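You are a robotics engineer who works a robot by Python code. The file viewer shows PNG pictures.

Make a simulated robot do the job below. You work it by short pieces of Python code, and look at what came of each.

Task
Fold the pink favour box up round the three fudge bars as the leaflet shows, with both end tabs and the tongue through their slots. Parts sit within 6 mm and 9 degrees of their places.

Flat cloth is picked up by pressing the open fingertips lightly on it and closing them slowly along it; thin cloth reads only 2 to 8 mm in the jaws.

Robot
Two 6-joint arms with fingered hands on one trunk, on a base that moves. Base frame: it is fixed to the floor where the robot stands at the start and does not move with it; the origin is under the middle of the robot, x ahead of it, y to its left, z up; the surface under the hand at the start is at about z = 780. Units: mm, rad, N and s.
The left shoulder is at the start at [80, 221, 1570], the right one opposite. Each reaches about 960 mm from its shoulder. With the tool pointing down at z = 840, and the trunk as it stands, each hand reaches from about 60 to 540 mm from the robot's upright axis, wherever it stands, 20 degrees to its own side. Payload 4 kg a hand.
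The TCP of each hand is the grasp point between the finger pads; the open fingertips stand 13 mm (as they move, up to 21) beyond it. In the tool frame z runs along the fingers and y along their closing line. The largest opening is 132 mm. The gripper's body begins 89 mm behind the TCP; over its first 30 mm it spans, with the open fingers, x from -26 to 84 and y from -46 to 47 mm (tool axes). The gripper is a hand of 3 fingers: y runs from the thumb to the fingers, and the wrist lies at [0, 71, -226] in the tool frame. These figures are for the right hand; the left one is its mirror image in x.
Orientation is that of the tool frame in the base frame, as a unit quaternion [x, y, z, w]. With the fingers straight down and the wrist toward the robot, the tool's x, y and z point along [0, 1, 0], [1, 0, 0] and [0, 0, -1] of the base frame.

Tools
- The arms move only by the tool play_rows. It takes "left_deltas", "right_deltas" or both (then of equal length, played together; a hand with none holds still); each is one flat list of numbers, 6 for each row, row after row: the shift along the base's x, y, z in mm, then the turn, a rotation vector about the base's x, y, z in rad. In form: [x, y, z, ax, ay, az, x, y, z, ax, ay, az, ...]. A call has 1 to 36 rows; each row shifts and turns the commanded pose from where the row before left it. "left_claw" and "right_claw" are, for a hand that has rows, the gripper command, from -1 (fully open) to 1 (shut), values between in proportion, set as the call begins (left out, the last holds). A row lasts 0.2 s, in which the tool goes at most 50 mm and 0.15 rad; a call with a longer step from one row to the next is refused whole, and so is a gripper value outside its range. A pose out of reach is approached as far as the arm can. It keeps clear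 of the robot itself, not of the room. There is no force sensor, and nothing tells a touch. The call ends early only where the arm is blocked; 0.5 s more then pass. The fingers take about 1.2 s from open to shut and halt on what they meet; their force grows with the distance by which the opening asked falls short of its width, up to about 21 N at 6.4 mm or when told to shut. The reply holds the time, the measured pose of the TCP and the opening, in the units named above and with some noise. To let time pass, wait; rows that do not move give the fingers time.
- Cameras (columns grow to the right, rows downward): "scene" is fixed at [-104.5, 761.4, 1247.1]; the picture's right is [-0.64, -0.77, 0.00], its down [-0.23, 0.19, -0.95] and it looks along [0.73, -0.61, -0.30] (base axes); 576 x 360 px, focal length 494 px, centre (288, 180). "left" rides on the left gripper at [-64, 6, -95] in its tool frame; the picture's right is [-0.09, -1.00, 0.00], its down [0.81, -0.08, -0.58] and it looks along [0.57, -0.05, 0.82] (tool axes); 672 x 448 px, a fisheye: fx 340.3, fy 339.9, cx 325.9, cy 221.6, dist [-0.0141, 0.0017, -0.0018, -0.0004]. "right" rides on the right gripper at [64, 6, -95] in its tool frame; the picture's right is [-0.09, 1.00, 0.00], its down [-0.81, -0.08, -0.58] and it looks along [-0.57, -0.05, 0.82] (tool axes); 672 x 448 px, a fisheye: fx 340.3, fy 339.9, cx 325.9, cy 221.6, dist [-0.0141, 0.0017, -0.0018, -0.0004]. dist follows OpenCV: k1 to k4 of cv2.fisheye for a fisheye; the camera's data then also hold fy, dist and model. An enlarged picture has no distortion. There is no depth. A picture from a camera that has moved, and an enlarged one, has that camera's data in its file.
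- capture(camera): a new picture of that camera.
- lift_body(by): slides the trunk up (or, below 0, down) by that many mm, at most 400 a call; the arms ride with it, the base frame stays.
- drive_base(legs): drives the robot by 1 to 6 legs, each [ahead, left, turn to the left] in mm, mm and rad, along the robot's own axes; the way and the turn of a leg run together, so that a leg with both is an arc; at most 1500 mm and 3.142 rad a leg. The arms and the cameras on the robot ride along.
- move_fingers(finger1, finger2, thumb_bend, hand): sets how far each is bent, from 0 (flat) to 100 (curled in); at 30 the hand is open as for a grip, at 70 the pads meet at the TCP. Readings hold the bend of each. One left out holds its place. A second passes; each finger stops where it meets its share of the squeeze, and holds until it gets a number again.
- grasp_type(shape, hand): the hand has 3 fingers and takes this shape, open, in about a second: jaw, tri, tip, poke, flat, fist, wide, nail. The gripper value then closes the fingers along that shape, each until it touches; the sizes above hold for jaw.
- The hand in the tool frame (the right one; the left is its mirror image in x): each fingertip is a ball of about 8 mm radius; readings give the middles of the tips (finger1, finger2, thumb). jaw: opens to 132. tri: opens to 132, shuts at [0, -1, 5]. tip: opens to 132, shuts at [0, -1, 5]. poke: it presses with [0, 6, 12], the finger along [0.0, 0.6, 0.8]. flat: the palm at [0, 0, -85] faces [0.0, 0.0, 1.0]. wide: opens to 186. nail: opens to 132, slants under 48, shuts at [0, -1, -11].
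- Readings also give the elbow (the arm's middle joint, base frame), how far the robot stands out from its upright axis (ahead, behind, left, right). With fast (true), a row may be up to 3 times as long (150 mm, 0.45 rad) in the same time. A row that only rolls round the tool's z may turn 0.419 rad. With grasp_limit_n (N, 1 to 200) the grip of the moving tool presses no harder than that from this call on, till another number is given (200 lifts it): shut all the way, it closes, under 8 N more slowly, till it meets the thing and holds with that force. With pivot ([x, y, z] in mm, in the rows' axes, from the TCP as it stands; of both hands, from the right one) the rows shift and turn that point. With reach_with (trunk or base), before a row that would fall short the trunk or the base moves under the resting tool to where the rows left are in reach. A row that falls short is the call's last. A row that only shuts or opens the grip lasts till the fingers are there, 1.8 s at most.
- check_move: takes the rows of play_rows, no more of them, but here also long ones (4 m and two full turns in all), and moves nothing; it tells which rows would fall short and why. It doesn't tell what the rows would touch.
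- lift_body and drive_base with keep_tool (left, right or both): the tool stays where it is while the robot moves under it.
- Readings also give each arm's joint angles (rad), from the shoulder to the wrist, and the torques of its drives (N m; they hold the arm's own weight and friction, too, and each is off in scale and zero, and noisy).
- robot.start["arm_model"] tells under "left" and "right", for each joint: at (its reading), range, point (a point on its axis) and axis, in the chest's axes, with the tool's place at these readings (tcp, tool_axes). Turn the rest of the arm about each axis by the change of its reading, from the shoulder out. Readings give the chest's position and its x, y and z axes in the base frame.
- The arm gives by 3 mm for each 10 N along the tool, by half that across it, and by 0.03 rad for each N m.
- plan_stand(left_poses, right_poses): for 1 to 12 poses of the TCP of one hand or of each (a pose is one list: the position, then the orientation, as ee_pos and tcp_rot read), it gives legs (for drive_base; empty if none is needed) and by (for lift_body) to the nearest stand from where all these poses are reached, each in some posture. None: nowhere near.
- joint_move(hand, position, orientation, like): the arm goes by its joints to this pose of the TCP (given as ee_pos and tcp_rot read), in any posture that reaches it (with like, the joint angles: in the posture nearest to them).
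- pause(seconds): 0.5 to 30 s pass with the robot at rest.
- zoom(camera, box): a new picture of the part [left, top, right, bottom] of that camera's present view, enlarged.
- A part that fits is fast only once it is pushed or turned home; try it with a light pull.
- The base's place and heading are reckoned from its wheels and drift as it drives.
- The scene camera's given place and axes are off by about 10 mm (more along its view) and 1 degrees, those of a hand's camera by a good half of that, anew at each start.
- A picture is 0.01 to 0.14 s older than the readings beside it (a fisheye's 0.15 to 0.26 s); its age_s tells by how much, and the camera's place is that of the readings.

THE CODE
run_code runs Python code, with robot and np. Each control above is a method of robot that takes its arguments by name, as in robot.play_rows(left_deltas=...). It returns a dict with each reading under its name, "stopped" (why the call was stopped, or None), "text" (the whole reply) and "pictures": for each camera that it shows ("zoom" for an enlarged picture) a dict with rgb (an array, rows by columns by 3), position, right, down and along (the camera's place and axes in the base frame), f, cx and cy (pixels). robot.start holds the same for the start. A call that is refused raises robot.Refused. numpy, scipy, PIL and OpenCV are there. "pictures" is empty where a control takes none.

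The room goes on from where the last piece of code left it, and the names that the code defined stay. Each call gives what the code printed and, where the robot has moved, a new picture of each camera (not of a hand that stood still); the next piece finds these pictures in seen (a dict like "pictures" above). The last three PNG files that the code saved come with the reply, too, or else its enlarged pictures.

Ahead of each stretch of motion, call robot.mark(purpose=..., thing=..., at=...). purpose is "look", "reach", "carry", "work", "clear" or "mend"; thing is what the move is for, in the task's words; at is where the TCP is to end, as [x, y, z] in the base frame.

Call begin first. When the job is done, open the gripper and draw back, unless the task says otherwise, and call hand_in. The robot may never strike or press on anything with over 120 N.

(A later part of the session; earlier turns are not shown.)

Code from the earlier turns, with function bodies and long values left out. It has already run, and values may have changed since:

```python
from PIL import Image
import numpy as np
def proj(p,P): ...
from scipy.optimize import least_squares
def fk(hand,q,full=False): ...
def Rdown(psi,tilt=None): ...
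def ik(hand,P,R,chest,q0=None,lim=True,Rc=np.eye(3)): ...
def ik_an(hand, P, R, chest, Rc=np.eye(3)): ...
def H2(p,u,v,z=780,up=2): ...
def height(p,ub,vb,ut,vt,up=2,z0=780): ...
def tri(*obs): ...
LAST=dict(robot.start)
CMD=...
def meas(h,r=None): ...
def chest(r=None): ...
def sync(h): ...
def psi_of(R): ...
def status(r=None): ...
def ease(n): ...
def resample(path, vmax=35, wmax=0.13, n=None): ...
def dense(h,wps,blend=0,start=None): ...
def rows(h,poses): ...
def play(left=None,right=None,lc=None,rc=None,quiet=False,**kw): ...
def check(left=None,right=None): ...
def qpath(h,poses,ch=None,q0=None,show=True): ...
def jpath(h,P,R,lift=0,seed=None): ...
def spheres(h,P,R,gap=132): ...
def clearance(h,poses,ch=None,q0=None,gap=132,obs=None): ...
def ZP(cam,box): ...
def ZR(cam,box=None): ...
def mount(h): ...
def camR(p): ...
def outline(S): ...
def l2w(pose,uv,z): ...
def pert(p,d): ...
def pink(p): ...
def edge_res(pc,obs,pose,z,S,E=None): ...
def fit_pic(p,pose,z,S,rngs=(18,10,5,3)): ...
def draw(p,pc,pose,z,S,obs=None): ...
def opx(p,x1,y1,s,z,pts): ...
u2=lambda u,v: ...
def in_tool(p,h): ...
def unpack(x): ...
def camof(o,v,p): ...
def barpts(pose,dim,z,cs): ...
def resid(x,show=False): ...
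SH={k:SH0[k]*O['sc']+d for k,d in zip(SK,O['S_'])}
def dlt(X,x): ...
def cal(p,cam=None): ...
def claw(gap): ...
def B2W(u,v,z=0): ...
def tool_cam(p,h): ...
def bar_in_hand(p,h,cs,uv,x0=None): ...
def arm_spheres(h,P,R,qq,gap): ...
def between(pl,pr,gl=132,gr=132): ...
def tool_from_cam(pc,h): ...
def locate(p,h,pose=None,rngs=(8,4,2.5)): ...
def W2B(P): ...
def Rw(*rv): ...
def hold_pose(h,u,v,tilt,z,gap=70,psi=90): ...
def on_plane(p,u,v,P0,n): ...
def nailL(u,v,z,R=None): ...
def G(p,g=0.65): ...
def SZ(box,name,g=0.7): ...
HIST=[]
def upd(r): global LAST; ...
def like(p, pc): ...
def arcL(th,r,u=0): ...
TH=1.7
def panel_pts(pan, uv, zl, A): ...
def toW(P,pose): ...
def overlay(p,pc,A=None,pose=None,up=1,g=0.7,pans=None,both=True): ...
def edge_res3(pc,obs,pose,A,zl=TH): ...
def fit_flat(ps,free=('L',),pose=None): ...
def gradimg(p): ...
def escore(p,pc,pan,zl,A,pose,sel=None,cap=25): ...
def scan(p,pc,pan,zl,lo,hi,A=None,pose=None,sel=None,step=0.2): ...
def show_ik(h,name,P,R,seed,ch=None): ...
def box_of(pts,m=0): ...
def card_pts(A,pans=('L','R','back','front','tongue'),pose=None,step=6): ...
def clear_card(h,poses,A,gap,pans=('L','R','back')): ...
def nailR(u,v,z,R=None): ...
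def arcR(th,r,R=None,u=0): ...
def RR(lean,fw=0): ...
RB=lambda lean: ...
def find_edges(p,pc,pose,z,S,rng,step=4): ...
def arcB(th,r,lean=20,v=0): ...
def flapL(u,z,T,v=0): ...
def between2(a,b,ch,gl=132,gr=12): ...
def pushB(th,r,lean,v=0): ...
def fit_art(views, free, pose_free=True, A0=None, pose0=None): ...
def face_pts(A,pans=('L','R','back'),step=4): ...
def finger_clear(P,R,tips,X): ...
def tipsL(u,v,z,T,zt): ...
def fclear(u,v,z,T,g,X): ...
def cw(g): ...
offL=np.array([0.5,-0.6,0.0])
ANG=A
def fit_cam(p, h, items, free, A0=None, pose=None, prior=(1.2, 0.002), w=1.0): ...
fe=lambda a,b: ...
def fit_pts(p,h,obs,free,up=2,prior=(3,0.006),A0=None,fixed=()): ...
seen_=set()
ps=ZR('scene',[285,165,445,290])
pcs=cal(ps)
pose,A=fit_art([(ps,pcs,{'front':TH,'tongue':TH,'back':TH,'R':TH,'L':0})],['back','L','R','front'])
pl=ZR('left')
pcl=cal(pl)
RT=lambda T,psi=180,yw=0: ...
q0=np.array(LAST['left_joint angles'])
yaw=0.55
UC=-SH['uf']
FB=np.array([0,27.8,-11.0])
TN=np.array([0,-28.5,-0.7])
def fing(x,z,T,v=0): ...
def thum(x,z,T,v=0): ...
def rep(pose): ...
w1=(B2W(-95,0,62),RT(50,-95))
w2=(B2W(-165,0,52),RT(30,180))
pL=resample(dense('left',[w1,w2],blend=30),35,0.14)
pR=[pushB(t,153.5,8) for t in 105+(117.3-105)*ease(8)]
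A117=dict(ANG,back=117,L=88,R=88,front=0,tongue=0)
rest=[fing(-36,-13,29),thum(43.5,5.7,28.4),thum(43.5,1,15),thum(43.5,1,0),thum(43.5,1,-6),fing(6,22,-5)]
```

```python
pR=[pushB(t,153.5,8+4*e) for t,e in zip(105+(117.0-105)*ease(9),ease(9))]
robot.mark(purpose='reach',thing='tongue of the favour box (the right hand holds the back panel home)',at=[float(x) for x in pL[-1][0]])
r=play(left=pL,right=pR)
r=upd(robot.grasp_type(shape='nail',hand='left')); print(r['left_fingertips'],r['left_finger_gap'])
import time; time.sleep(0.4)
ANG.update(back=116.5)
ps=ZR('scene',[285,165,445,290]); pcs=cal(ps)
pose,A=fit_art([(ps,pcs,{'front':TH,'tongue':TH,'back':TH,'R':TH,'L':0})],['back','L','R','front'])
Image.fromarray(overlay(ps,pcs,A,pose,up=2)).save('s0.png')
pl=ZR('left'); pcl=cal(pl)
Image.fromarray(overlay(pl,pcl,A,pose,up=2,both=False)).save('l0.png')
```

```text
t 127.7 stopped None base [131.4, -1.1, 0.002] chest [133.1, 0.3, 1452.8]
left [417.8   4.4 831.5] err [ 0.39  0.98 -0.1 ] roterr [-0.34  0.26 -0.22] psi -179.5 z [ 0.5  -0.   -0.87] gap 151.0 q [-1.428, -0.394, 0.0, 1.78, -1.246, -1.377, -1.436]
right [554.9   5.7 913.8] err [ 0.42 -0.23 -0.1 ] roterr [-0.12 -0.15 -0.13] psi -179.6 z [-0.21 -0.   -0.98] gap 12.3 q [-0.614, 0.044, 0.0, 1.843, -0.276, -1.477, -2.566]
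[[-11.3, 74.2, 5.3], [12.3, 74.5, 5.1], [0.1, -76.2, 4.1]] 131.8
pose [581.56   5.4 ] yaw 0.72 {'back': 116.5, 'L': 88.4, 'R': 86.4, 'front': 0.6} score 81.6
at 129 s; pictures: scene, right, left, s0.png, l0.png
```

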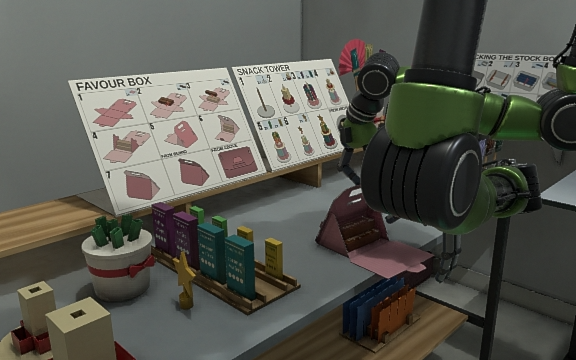

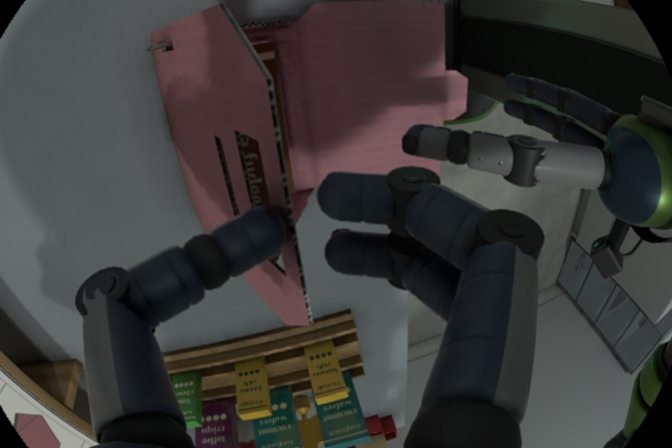

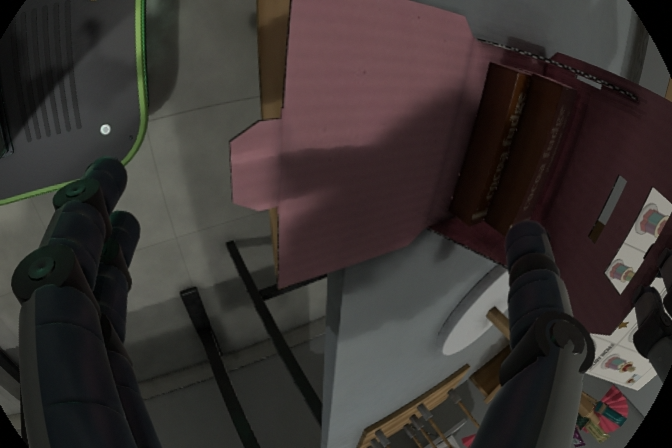

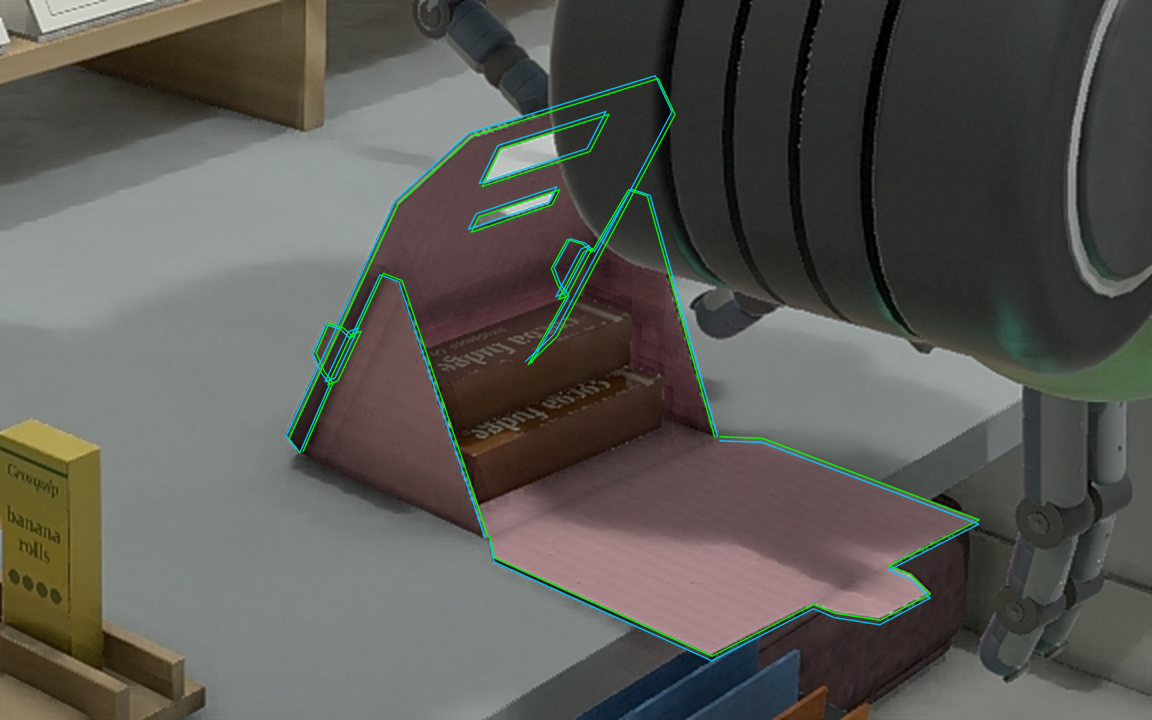

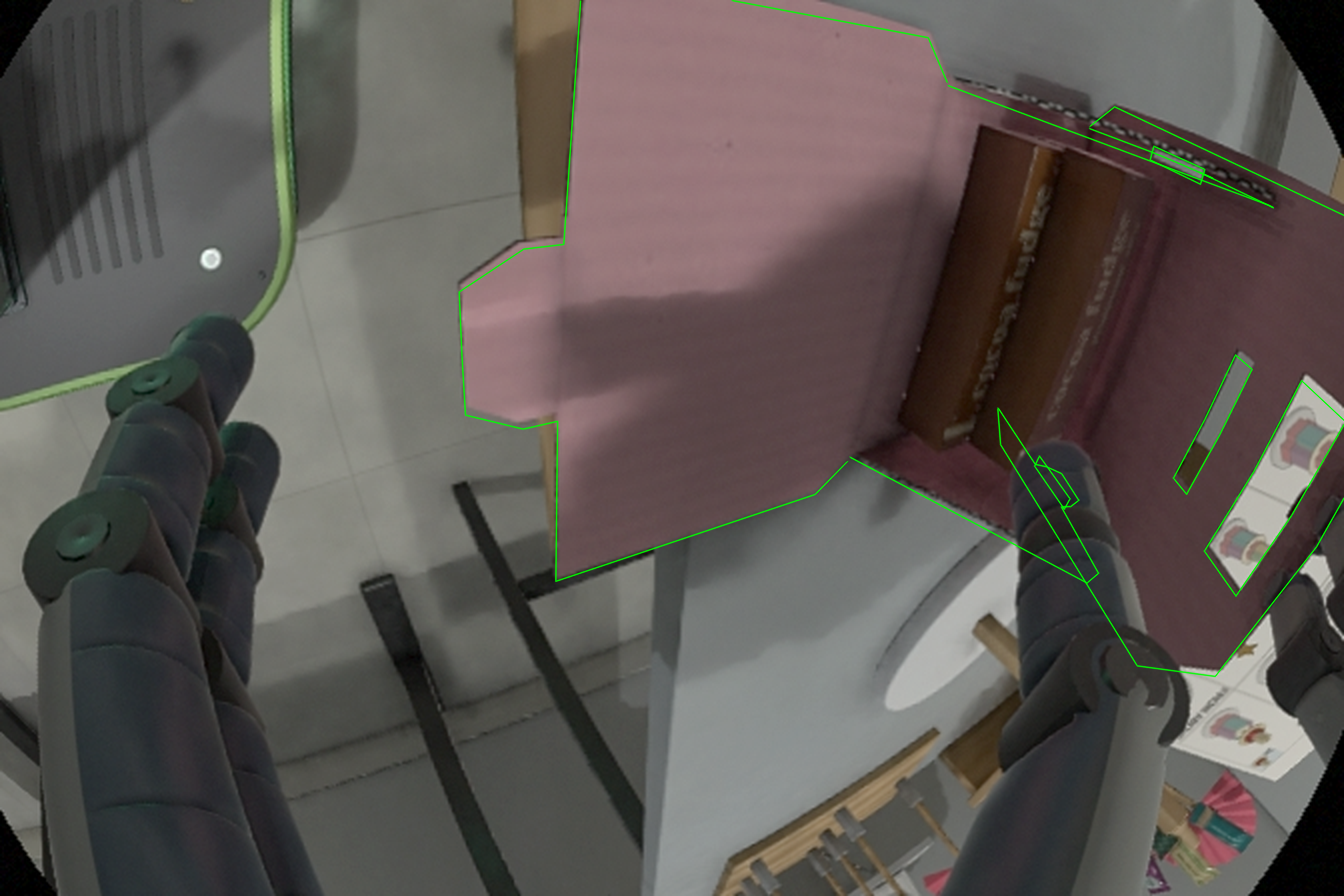

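```python
BL=np.array([581.7,6.2,np.radians(0.7)]); yaw=0.7; ANG.update(back=116.5,L=88.4,R=86.5)
pL=resample(dense('left',[fing(-37,-13,29.5),thum(43.5,6.0,28.6)],blend=10),18,0.12)
print(len(pL),[rep(p) for p in pL])
robot.mark(purpose='reach',thing='tongue of the favour box',at=[float(x) for x in pL[-1][0]])
r=play(left=pL,lc=claw(40))
time.sleep(0.5)
pl=ZR('left'); pcl=cal(pl); print(pl['rd'].get('left_fingertips'),r['left_fingertips'])
Image.fromarray(overlay(pl,pcl,ANG,BL,up=2,both=False)).save('l0.png')
p=SZ([355,225,451,285],'s0.png')
```

```text
7 ['finger (-35.5,42.1) thumbnail (18.4,61.3) rho 59 s 53.7', 'finger (-35.8,31.1) thumbnail (18.1,50.2) rho 51 s 46.0', 'finger (-36.3,14.5) thumbnail (17.7,33.5) rho 34 s 37.7', 'finger (-36.7,-2.0) thumbnail (17.3,16.9) rho 9 s 35.7', 'finger (-27.4,-12.6) thumbnail (26.7,5.9) rho -9 s 29.2', 'finger (-16.4,-12.1) thumbnail (37.9,5.9) rho -13 s 18.9', 'finger (-10.9,-11.9) thumbnail (43.5,6.0) rho -18 s 14.2']
t 130.5 stopped None base [131.4, -1.1, 0.002] chest [133.1, 0.1, 1452.8]
left [444.3   3.1 770.5] err [ 2.29 -0.79 -0.84] roterr [-0.04  0.02 -0.21] psi -179.5 z [ 0.48  0.   -0.88] gap 39.4 q [-1.3, -0.323, 0.0, 1.555, -1.286, -1.213, -1.335]
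right [555.    5.6 913.8] err [ 0.52 -0.33 -0.1 ] roterr [-0.12 -0.15 -0.13] psi -179.6 z [-0.21 -0.   -0.98] gap 12.3 q [-0.614, 0.044, 0.0, 1.843, -0.276, -1.477, -2.566]
None [[-12.1, 27.4, -10.9], [11.5, 28.2, -11.1], [0.9, -28.1, -12.7]]
at 131 s; pictures: scene, left, l0.png, s0.png
```

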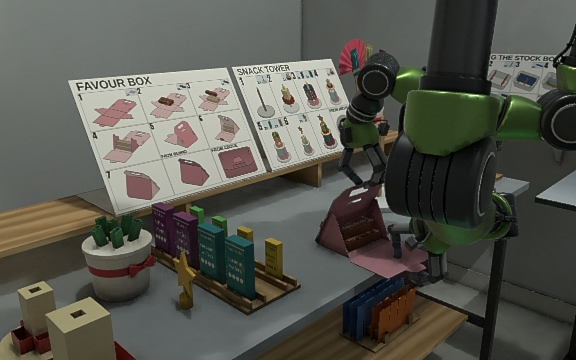

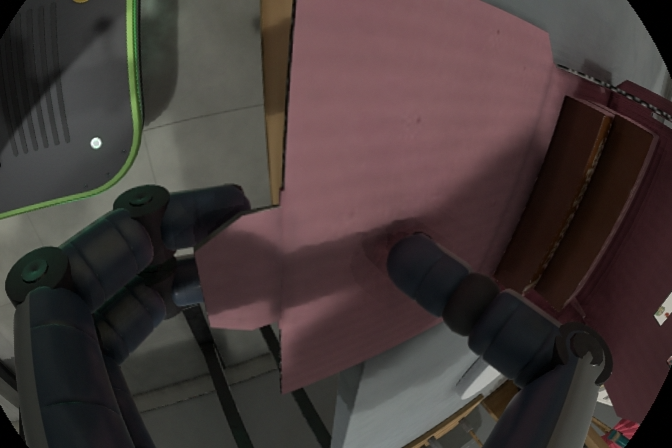

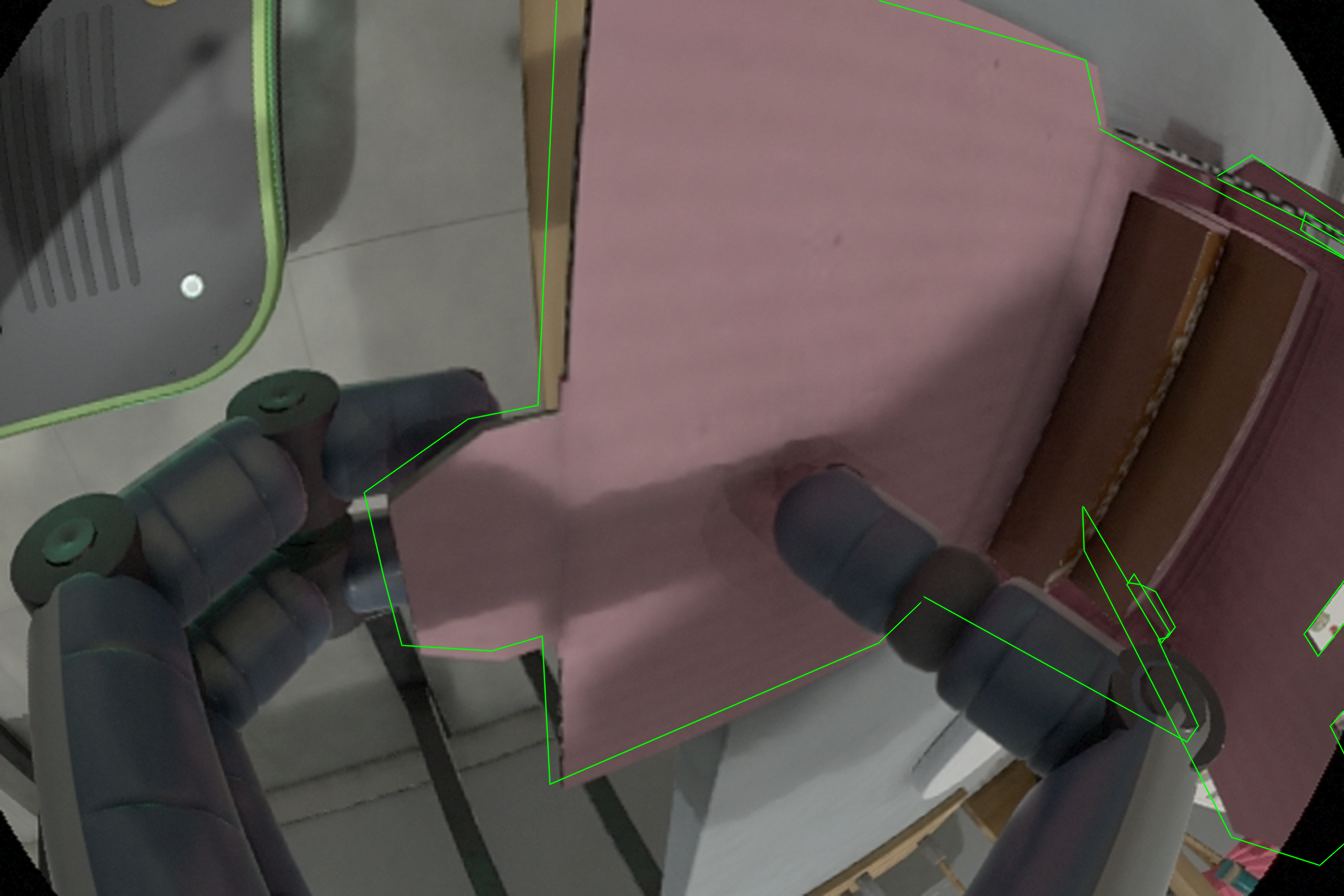

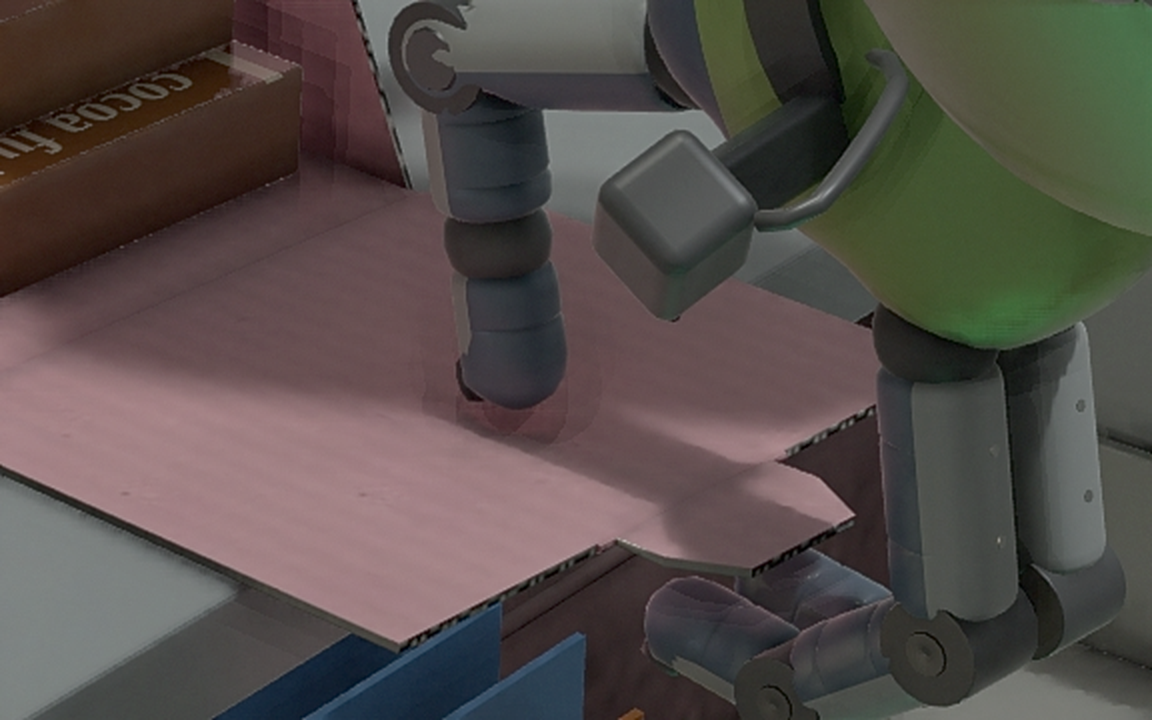

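```python
pl=ZR('left'); pcl=cal(pl); print(pl['rd'], pl.get('age_s'))
P0,R0=CMD['left']; print('cam by cmd',P0+R0@np.array([-64,6,-95]),'cam data',pl['position'])
pose,A=fit_art([(pl,pcl,{'front':TH,'tongue':TH})],['front'])
Image.fromarray(overlay(pl,pcl,A,pose,up=2,both=False)).save('l0.png')
ps=ZR('scene',[285,165,445,290]); pcs=cal(ps)
pose2,A2=fit_art([(ps,pcs,{'front':TH,'tongue':TH,'back':TH,'R':TH,'L':0})],['back','L','R','front'])
```

```text
{'stopped': None, 'taken': ''} 0.23
cam by cmd [390.49  67.26 851.88] cam data [393.8  67.6 851.1]
pose [584.06   5.82] yaw 0.42 {'front': 1.5} score 33.1
pose [582.2    4.46] yaw 0.57 {'back': 116.6, 'L': 88.2, 'R': 87.8, 'front': 0.5} score 84.3
at 131 s; pictures: l0.png
```

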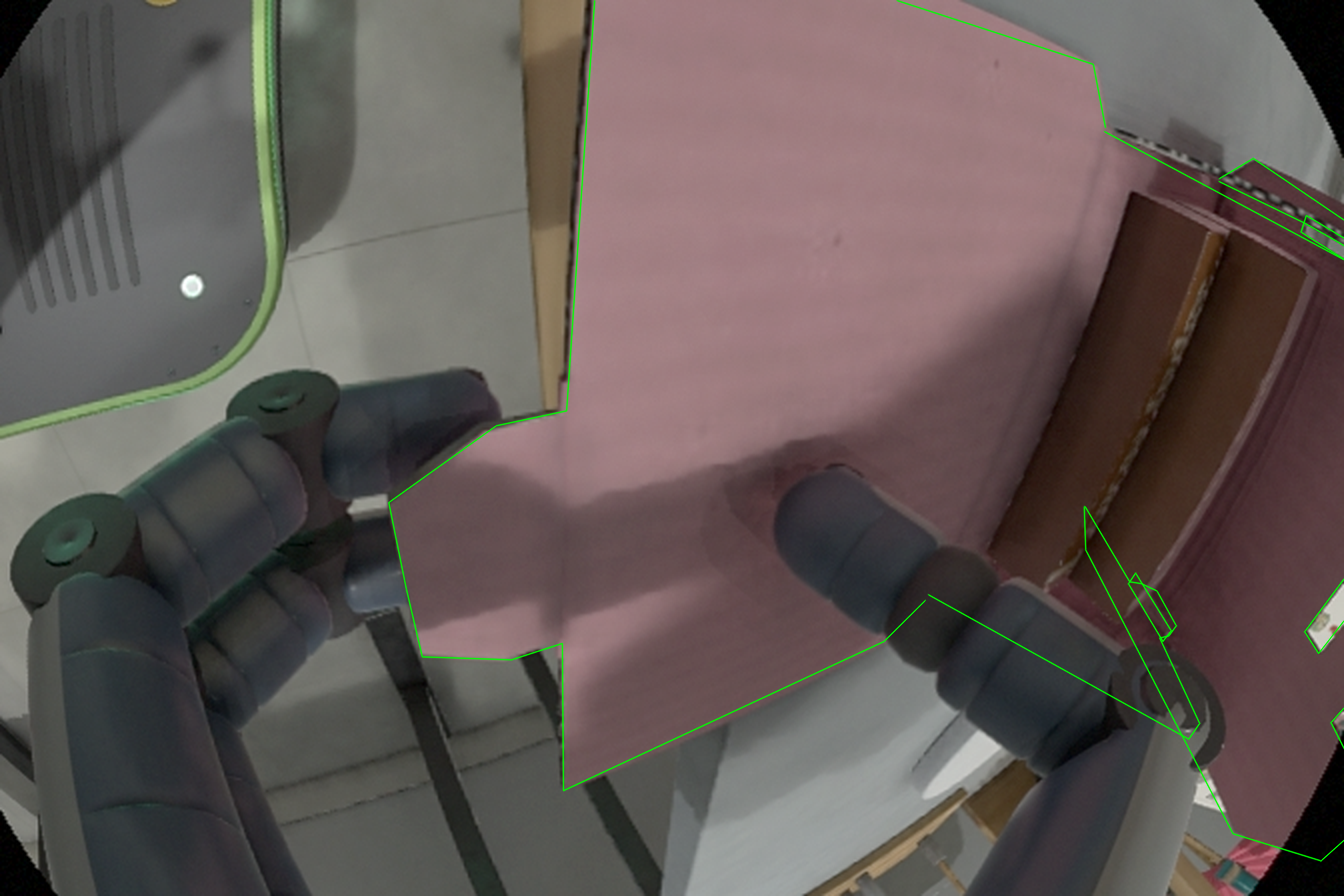

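```python
Ts=np.linspace(23,-8,9)
wp=[thum(43.3,-1.0+0.7*min(1,(23-T)/23),T) for T in Ts]
pL=resample(dense('left',wp),10,0.085)
print(len(pL)); [print(rep(p)) for p in pL]
between(pL,[tuple(CMD['right'])],40,12)
robot.mark(purpose='work',thing='tongue of the favour box',at=[float(x) for x in pL[-1][0]])
r=play(left=pL)
time.sleep(0.4)
pl=ZR('left'); pcl=cal(pl); print(r['left_fingertips'],rep(meas('left')))
ANG.update(tongue=82)
Image.fromarray(overlay(pl,pcl,ANG,BL,up=2,both=False)).save('l0.png')
p=SZ([355,225,451,285],'s0.png')
```

```text
10
finger (-11.3,-12.3) thumbnail (43.5,4.1) rho -19 s 15.0
finger (-12.3,-13.2) thumbnail (43.4,0.3) rho -21 s 16.4
finger (-13.2,-9.9) thumbnail (43.3,-0.9) rho -8 s 14.6
finger (-13.8,-5.2) thumbnail (43.3,-0.8) rho 12 s 12.2
finger (-13.9,-0.5) thumbnail (43.3,-0.6) rho 34 s 10.8
finger (-13.7,4.2) thumbnail (43.3,-0.5) rho 52 s 11.0
finger (-13.2,8.8) thumbnail (43.3,-0.3) rho 66 s 12.6
finger (-12.3,13.3) thumbnail (43.3,-0.3) rho 76 s 15.1
finger (-11.5,16.3) thumbnail (43.3,-0.3) rho 81 s 17.1
finger (-11.0,17.7) thumbnail (43.3,-0.3) rho 83 s 18.1
   between arms [91, 90, 80, 70, 60, 48, 38, 27, 21, 19]
t 133.0 stopped None base [131.4, -1.1, 0.002] chest [132.7, -0.0, 1452.8]
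left [440.7   3.5 784.9] err [ 2.52 -0.34  2.33] roterr [-0.29 -0.54 -0.27] psi -179.6 z [-0.13 -0.01 -0.99] gap 39.0 q [-0.86, -0.241, 0.0, 1.742, -0.463, -1.147, -2.155]
right [554.7   5.5 913.9] err [ 0.22 -0.43  0.  ] roterr [-0.12 -0.15 -0.13] psi -179.6 z [-0.21 -0.   -0.98] gap 12.3 q [-0.614, 0.044, 0.0, 1.843, -0.276, -1.477, -2.566]
[[-12.7, 28.3, -10.8], [11.5, 28.2, -11.1], [0.9, -28.1, -12.7]] finger (-8.6,19.8) thumbnail (45.8,2.3) rho 91 s 18.9
at 133 s; pictures: scene, left, l0.png, s0.png
```

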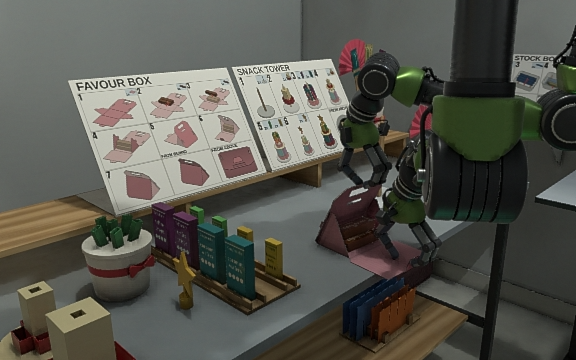

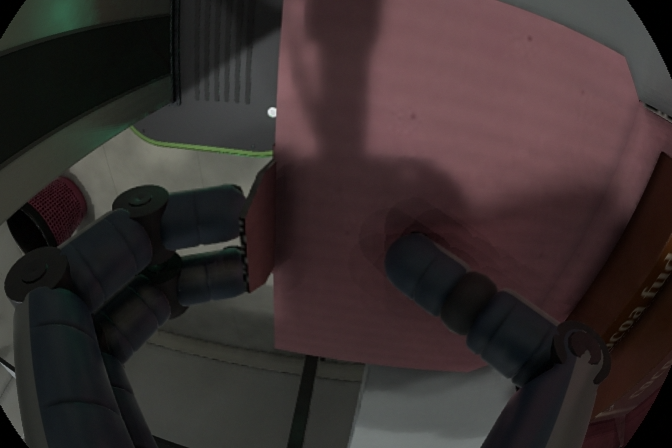

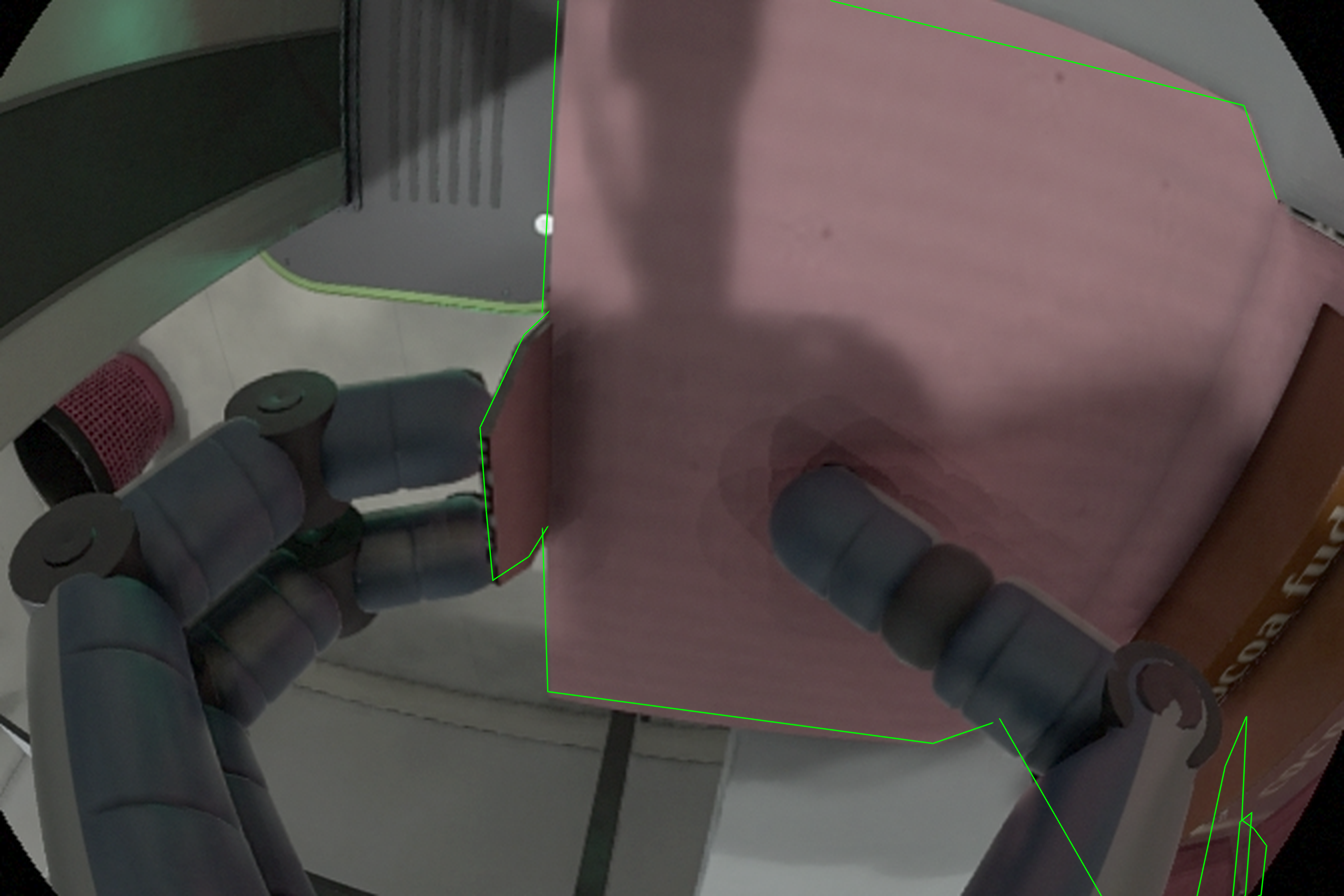

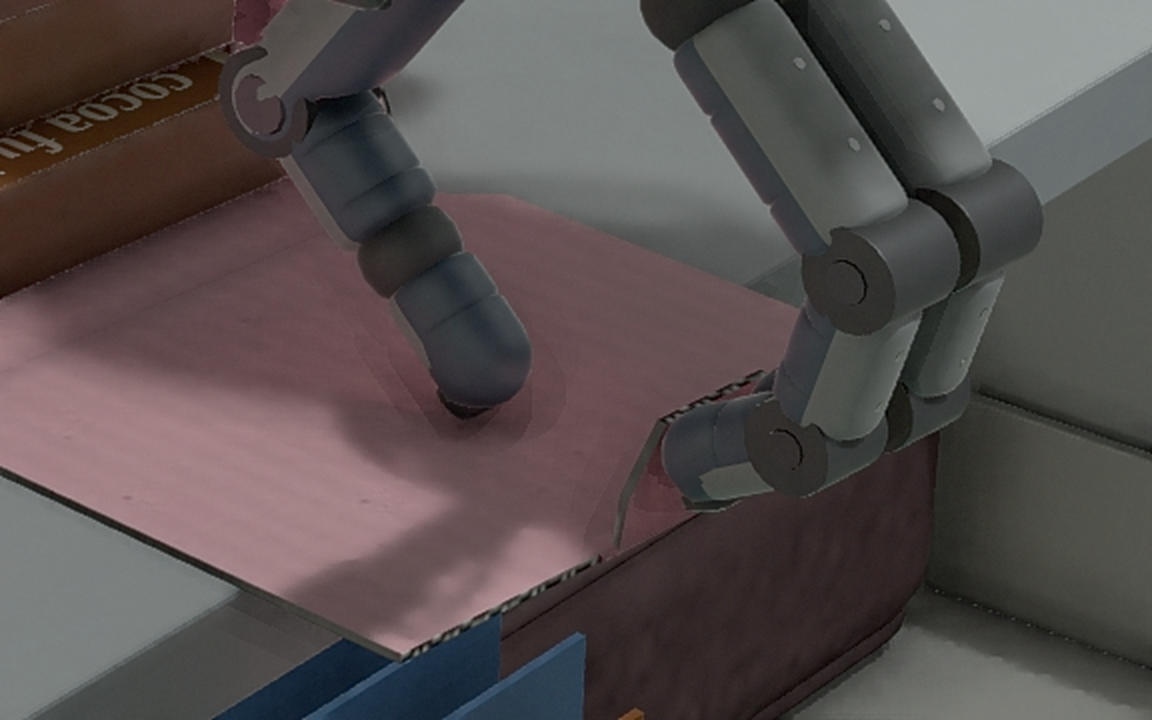

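```python
pl=ZR('left',[176,120,416,320]); pcl=cal(pl)
print(pl['rgb'].shape)
pose,A=fit_art([(pl,pcl,{'front':TH,'tongue':TH})],['front','tongue'],pose0=BL+np.array([1,0,0]))
Image.fromarray(overlay(pl,pcl,A,pose,up=2,both=True)).save('l0.png')
ps=ZR('scene',[285,165,445,290]); pcs=cal(ps)
pose2,A2=fit_art([(ps,pcs,{'front':TH,'tongue':0,'back':TH,'R':TH,'L':0})],['back','front','tongue'])
Image.fromarray(overlay(ps,pcs,A2,pose2,up=2)).save('s0.png')
```

```text
(672, 672, 3)
pose [583.05   5.09] yaw 0.39 {'front': 0.6, 'tongue': 82.8} score 23.3
pose [580.28   5.84] yaw 0.50 {'back': 115.8, 'front': 0.6, 'tongue': 86.9} score 64.5
at 133 s; pictures: l0.png, s0.png
```

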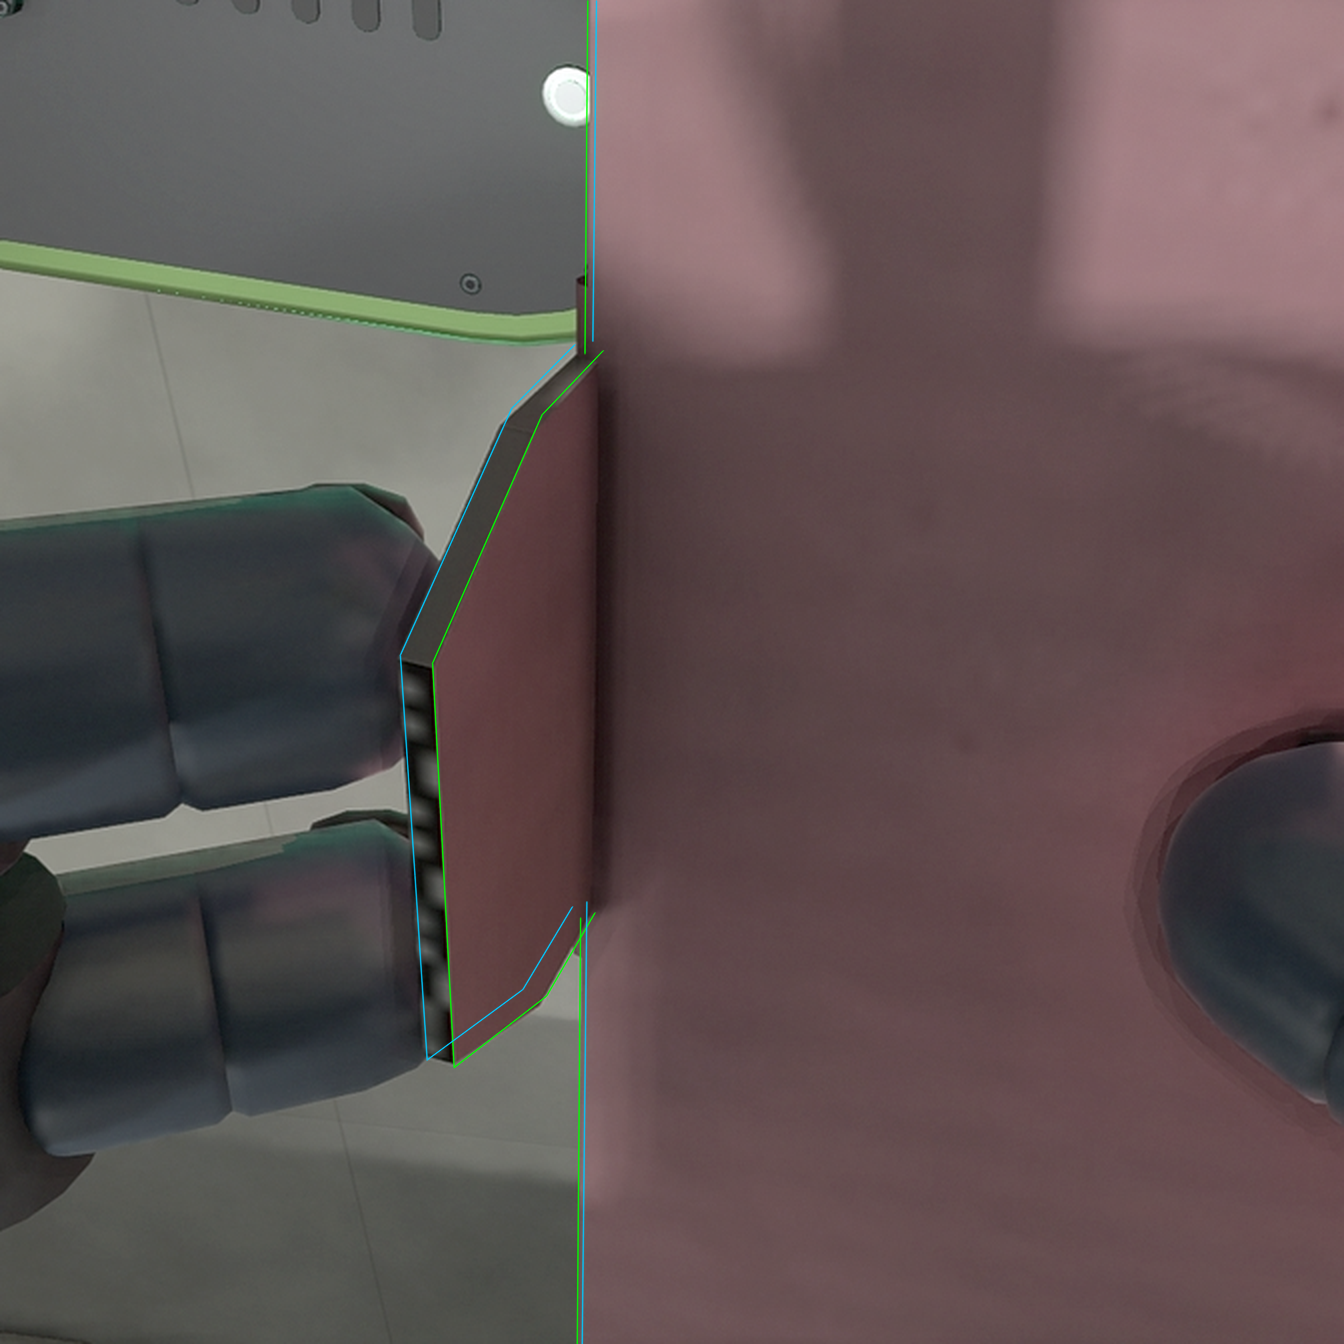

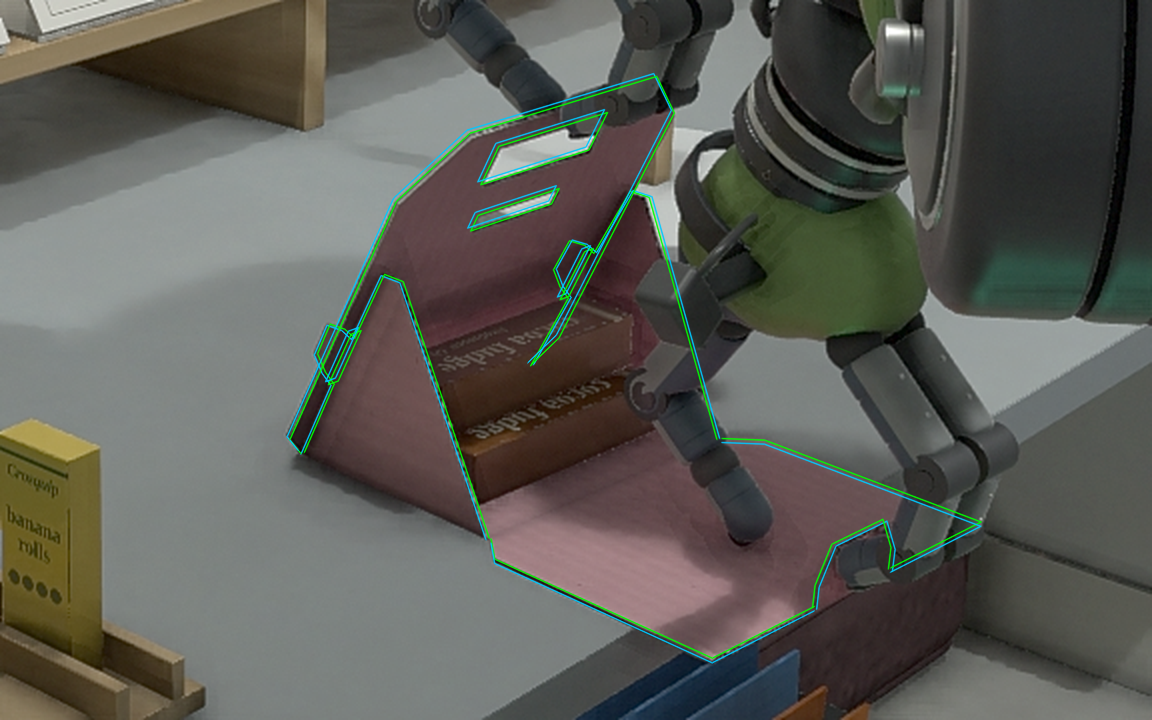

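```python
BL=np.array([580.5,5.7,np.radians(0.5)]); yaw=0.5
print(rep(CMD['left']))
wp=[fing(-8.6,20.0,-7,0.3),fing(-3.7,22,-3,0.3),fing(-0.5,23.5,0,0.3),fing(2.7,23.3,2.5,0.3)]
pL=resample(dense('left',wp),4.0,0.05)
print(len(pL)); [print(rep(p)) for p in pL]
between(pL,[tuple(CMD['right'])],40,12)
robot.mark(purpose='work',thing='tongue of the favour box',at=[float(x) for x in pL[-1][0]])
r=play(left=pL)
time.sleep(0.4)
print(r['left_fingertips'],rep(meas('left')))
pl=ZR('left',[136,120,376,320]); pcl=cal(pl)
ANG.update(tongue=120)
Image.fromarray(overlay(pl,pcl,ANG,BL+np.r_[(meas('left')[0]-CMD['left'][0])[:2],0],up=2,both=True)).save('l0.png')
p=SZ([355,225,451,285],'s0.png')
```

```text
finger (-9.8,17.7) thumbnail (44.5,-0.3) rho 87 s 17.4
7
finger (-9.3,18.6) thumbnail (45.1,1.0) rho 88 s 18.0
finger (-8.2,20.2) thumbnail (46.6,3.4) rho 92 s 19.0
finger (-5.5,21.3) thumbnail (49.8,6.6) rho 100 s 19.2
finger (-3.0,22.4) thumbnail (52.9,9.8) rho 106 s 19.8
finger (-0.5,23.5) thumbnail (55.8,13.2) rho 112 s 20.9
finger (1.6,23.4) thumbnail (58.2,14.7) rho 117 s 20.8
finger (2.7,23.3) thumbnail (59.4,15.5) rho 120 s 20.8
   between arms [19, 18, 19, 20, 22, 23, 23]
t 134.9 stopped None base [131.4, -1.1, 0.002] chest [133.0, -0.0, 1452.8]
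left [455.    3.3 793.6] err [ 2.06 -0.98  0.48] roterr [ 0.07 -0.01 -0.09] psi -179.6 z [ 0.04  0.   -1.  ] gap 40.5 q [-0.935, -0.278, 0.0, 1.766, -0.66, -1.096, -2.011]
right [555.1   5.5 914. ] err [ 0.62 -0.43  0.1 ] roterr [-0.12 -0.15 -0.13] psi -179.6 z [-0.21 -0.   -0.98] gap 12.4 q [-0.614, 0.044, 0.0, 1.843, -0.276, -1.478, -2.566]
[[-12.3, 29.1, -11.3], [12.3, 28.6, -11.0], [-0.1, -28.2, -12.0]] finger (4.7,23.8) thumbnail (61.4,15.9) rho 124 s 21.7
at 135 s; pictures: scene, left, l0.png, s0.png
```

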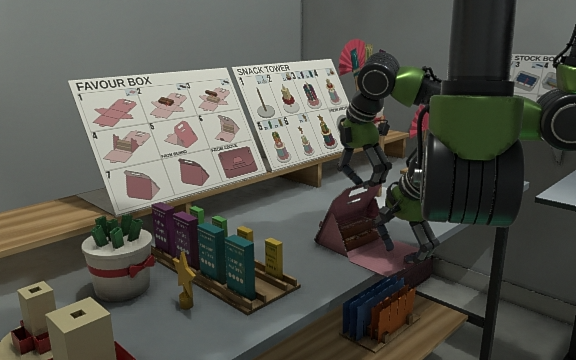

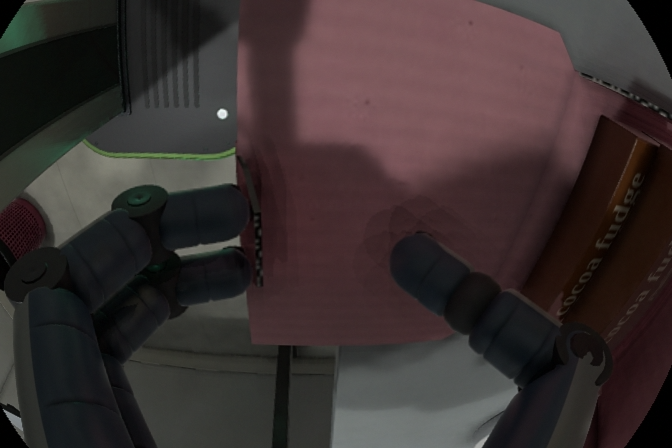

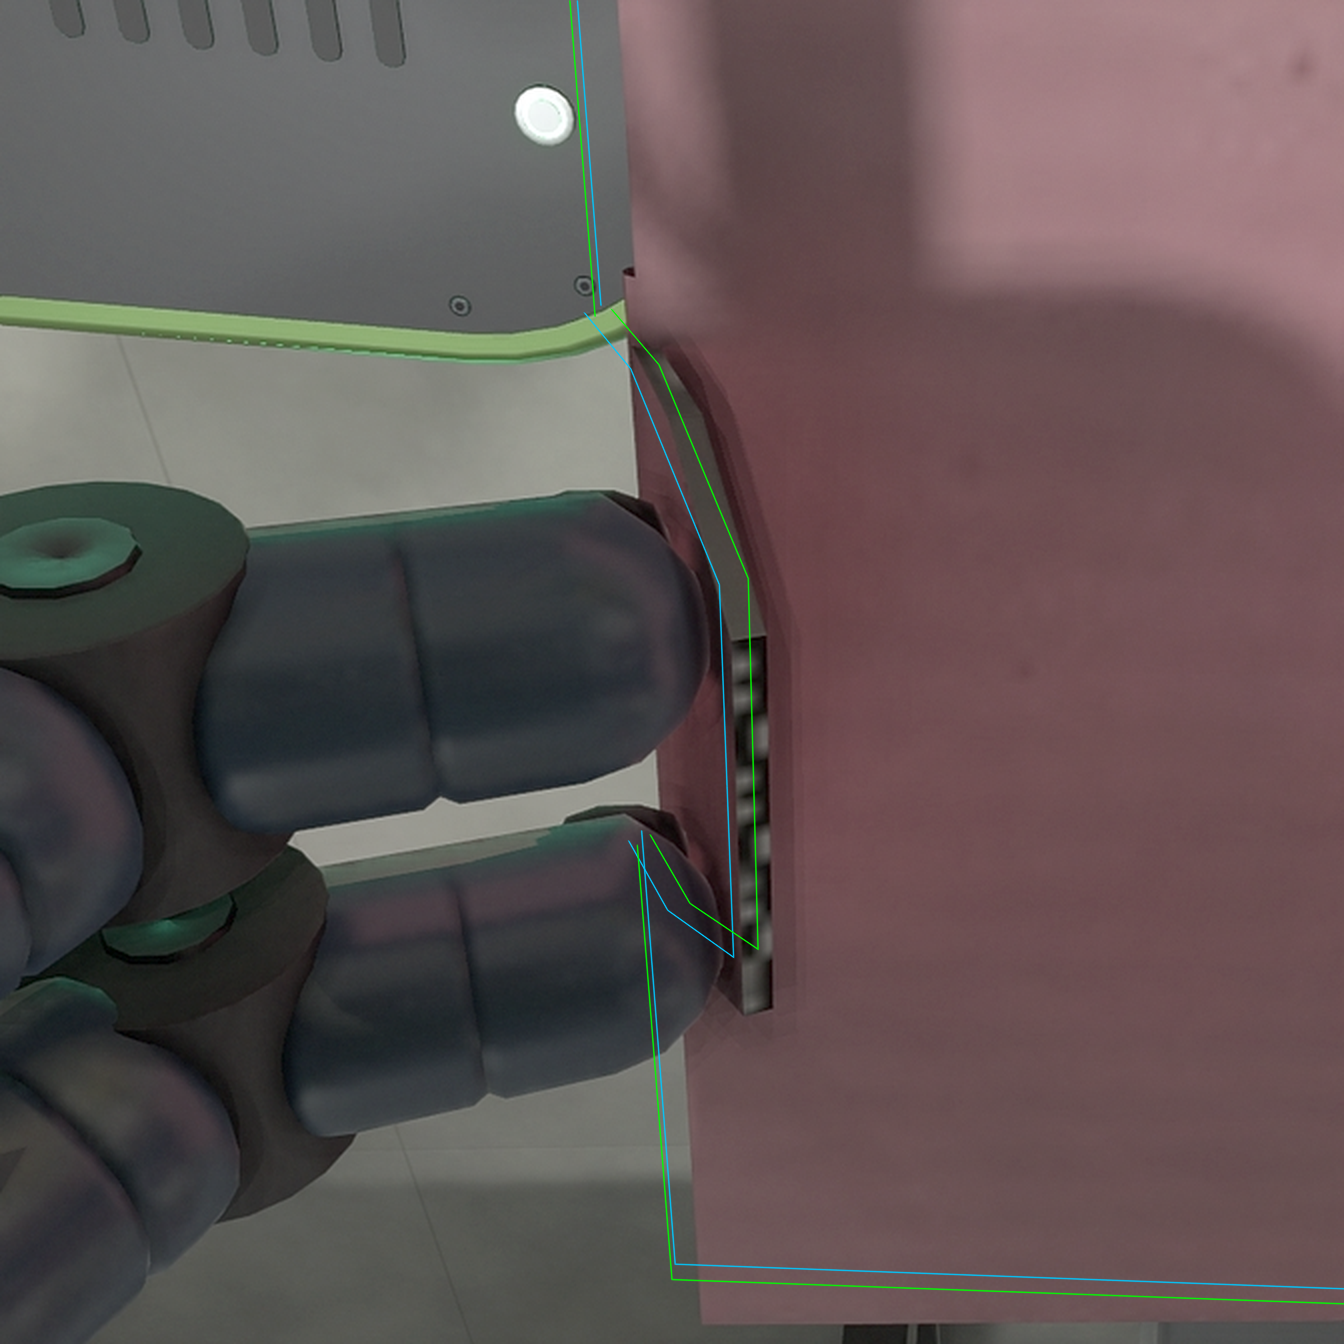

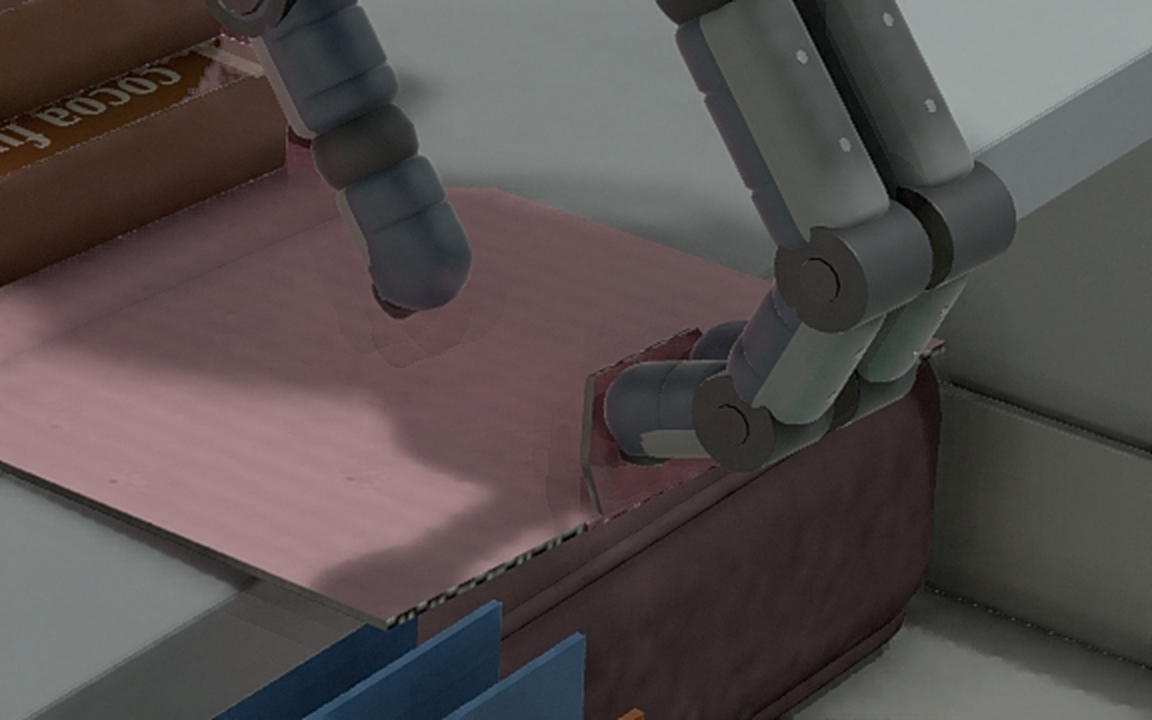

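```python
def fitT(pl,pts,A0):
    # pts: tongue/front corner pixels in the 2x picture
    pc=cal(pl); A=dict(A0)
    def un(x):
        A['front'],A['tongue']=x[3],x[4]; return BL+np.array([x[0],x[1],np.radians(x[2])])
    def f(x):
        ps=un(x); r=[]
        for pan,uv,zl,px in pts:
            r+=list(proj(pc,toW(panel_pts(pan,[uv],zl,A),ps))[0]-((np.array(px)+.5)/2-.5))
        return np.r_[r,x[2]*0.5]
    s=least_squares(f,[0,0,0,A0['front'],A0['tongue']]); ps=un(s.x); print('pose',ps[:2],'yaw %.2f'%np.degrees(ps[2]),'front %.1f tongue %.1f'%(A['front'],A['tongue']),'rms %.2f'%s.fun.std()); return ps,dict(A)
g2,gt,gw,W=SH['g2'],SH['gt'],SH['gw'],SH['W']
pts=[('tongue',(-g2,gt),TH,(766,636)),('tongue',(-g2,gt),0,(731,640)),('tongue',(-g2,-gt),TH,(773,1007)),('tongue',(-g2,-gt),0,(744,1014)),('front',(UC,-W),TH,(702,1324)),('tongue',(UC,gw),0,(629,345))]
pose,A=fitT(pl,pts,dict(ANG,front=2,tongue=110))
pose,A=fit_art([(pl,pcl,{'front':TH,'tongue':(TH,0)})],['front','tongue'],pose0=pose,A0=A)
Image.fromarray(overlay(pl,pcl,A,pose,up=2,both=True)).save('l0.png')
ps=ZR('scene',[285,165,445,290]); pcs=cal(ps)
pose2,A2=fit_art([(ps,pcs,{'front':TH,'tongue':0,'back':TH,'R':TH,'L':0})],['back','front','tongue'],A0=A,pose0=BL+[1.5,0,0])
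Image.fromarray(overlay(ps,pcs,A2,pose2,up=2)).save('s0.png')
```

```text
pose [586.01   4.55] yaw 0.48 front 2.2 tongue 112.0 rms 1.01
pose [586.13   5.15] yaw 0.43 {'front': 2.7, 'tongue': 111.4} score 30.4
pose [584.09   4.57] yaw 0.13 {'back': 116.5, 'front': 2.3, 'tongue': 119.5} score 65.1
at 135 s; pictures: l0.png, s0.png
```

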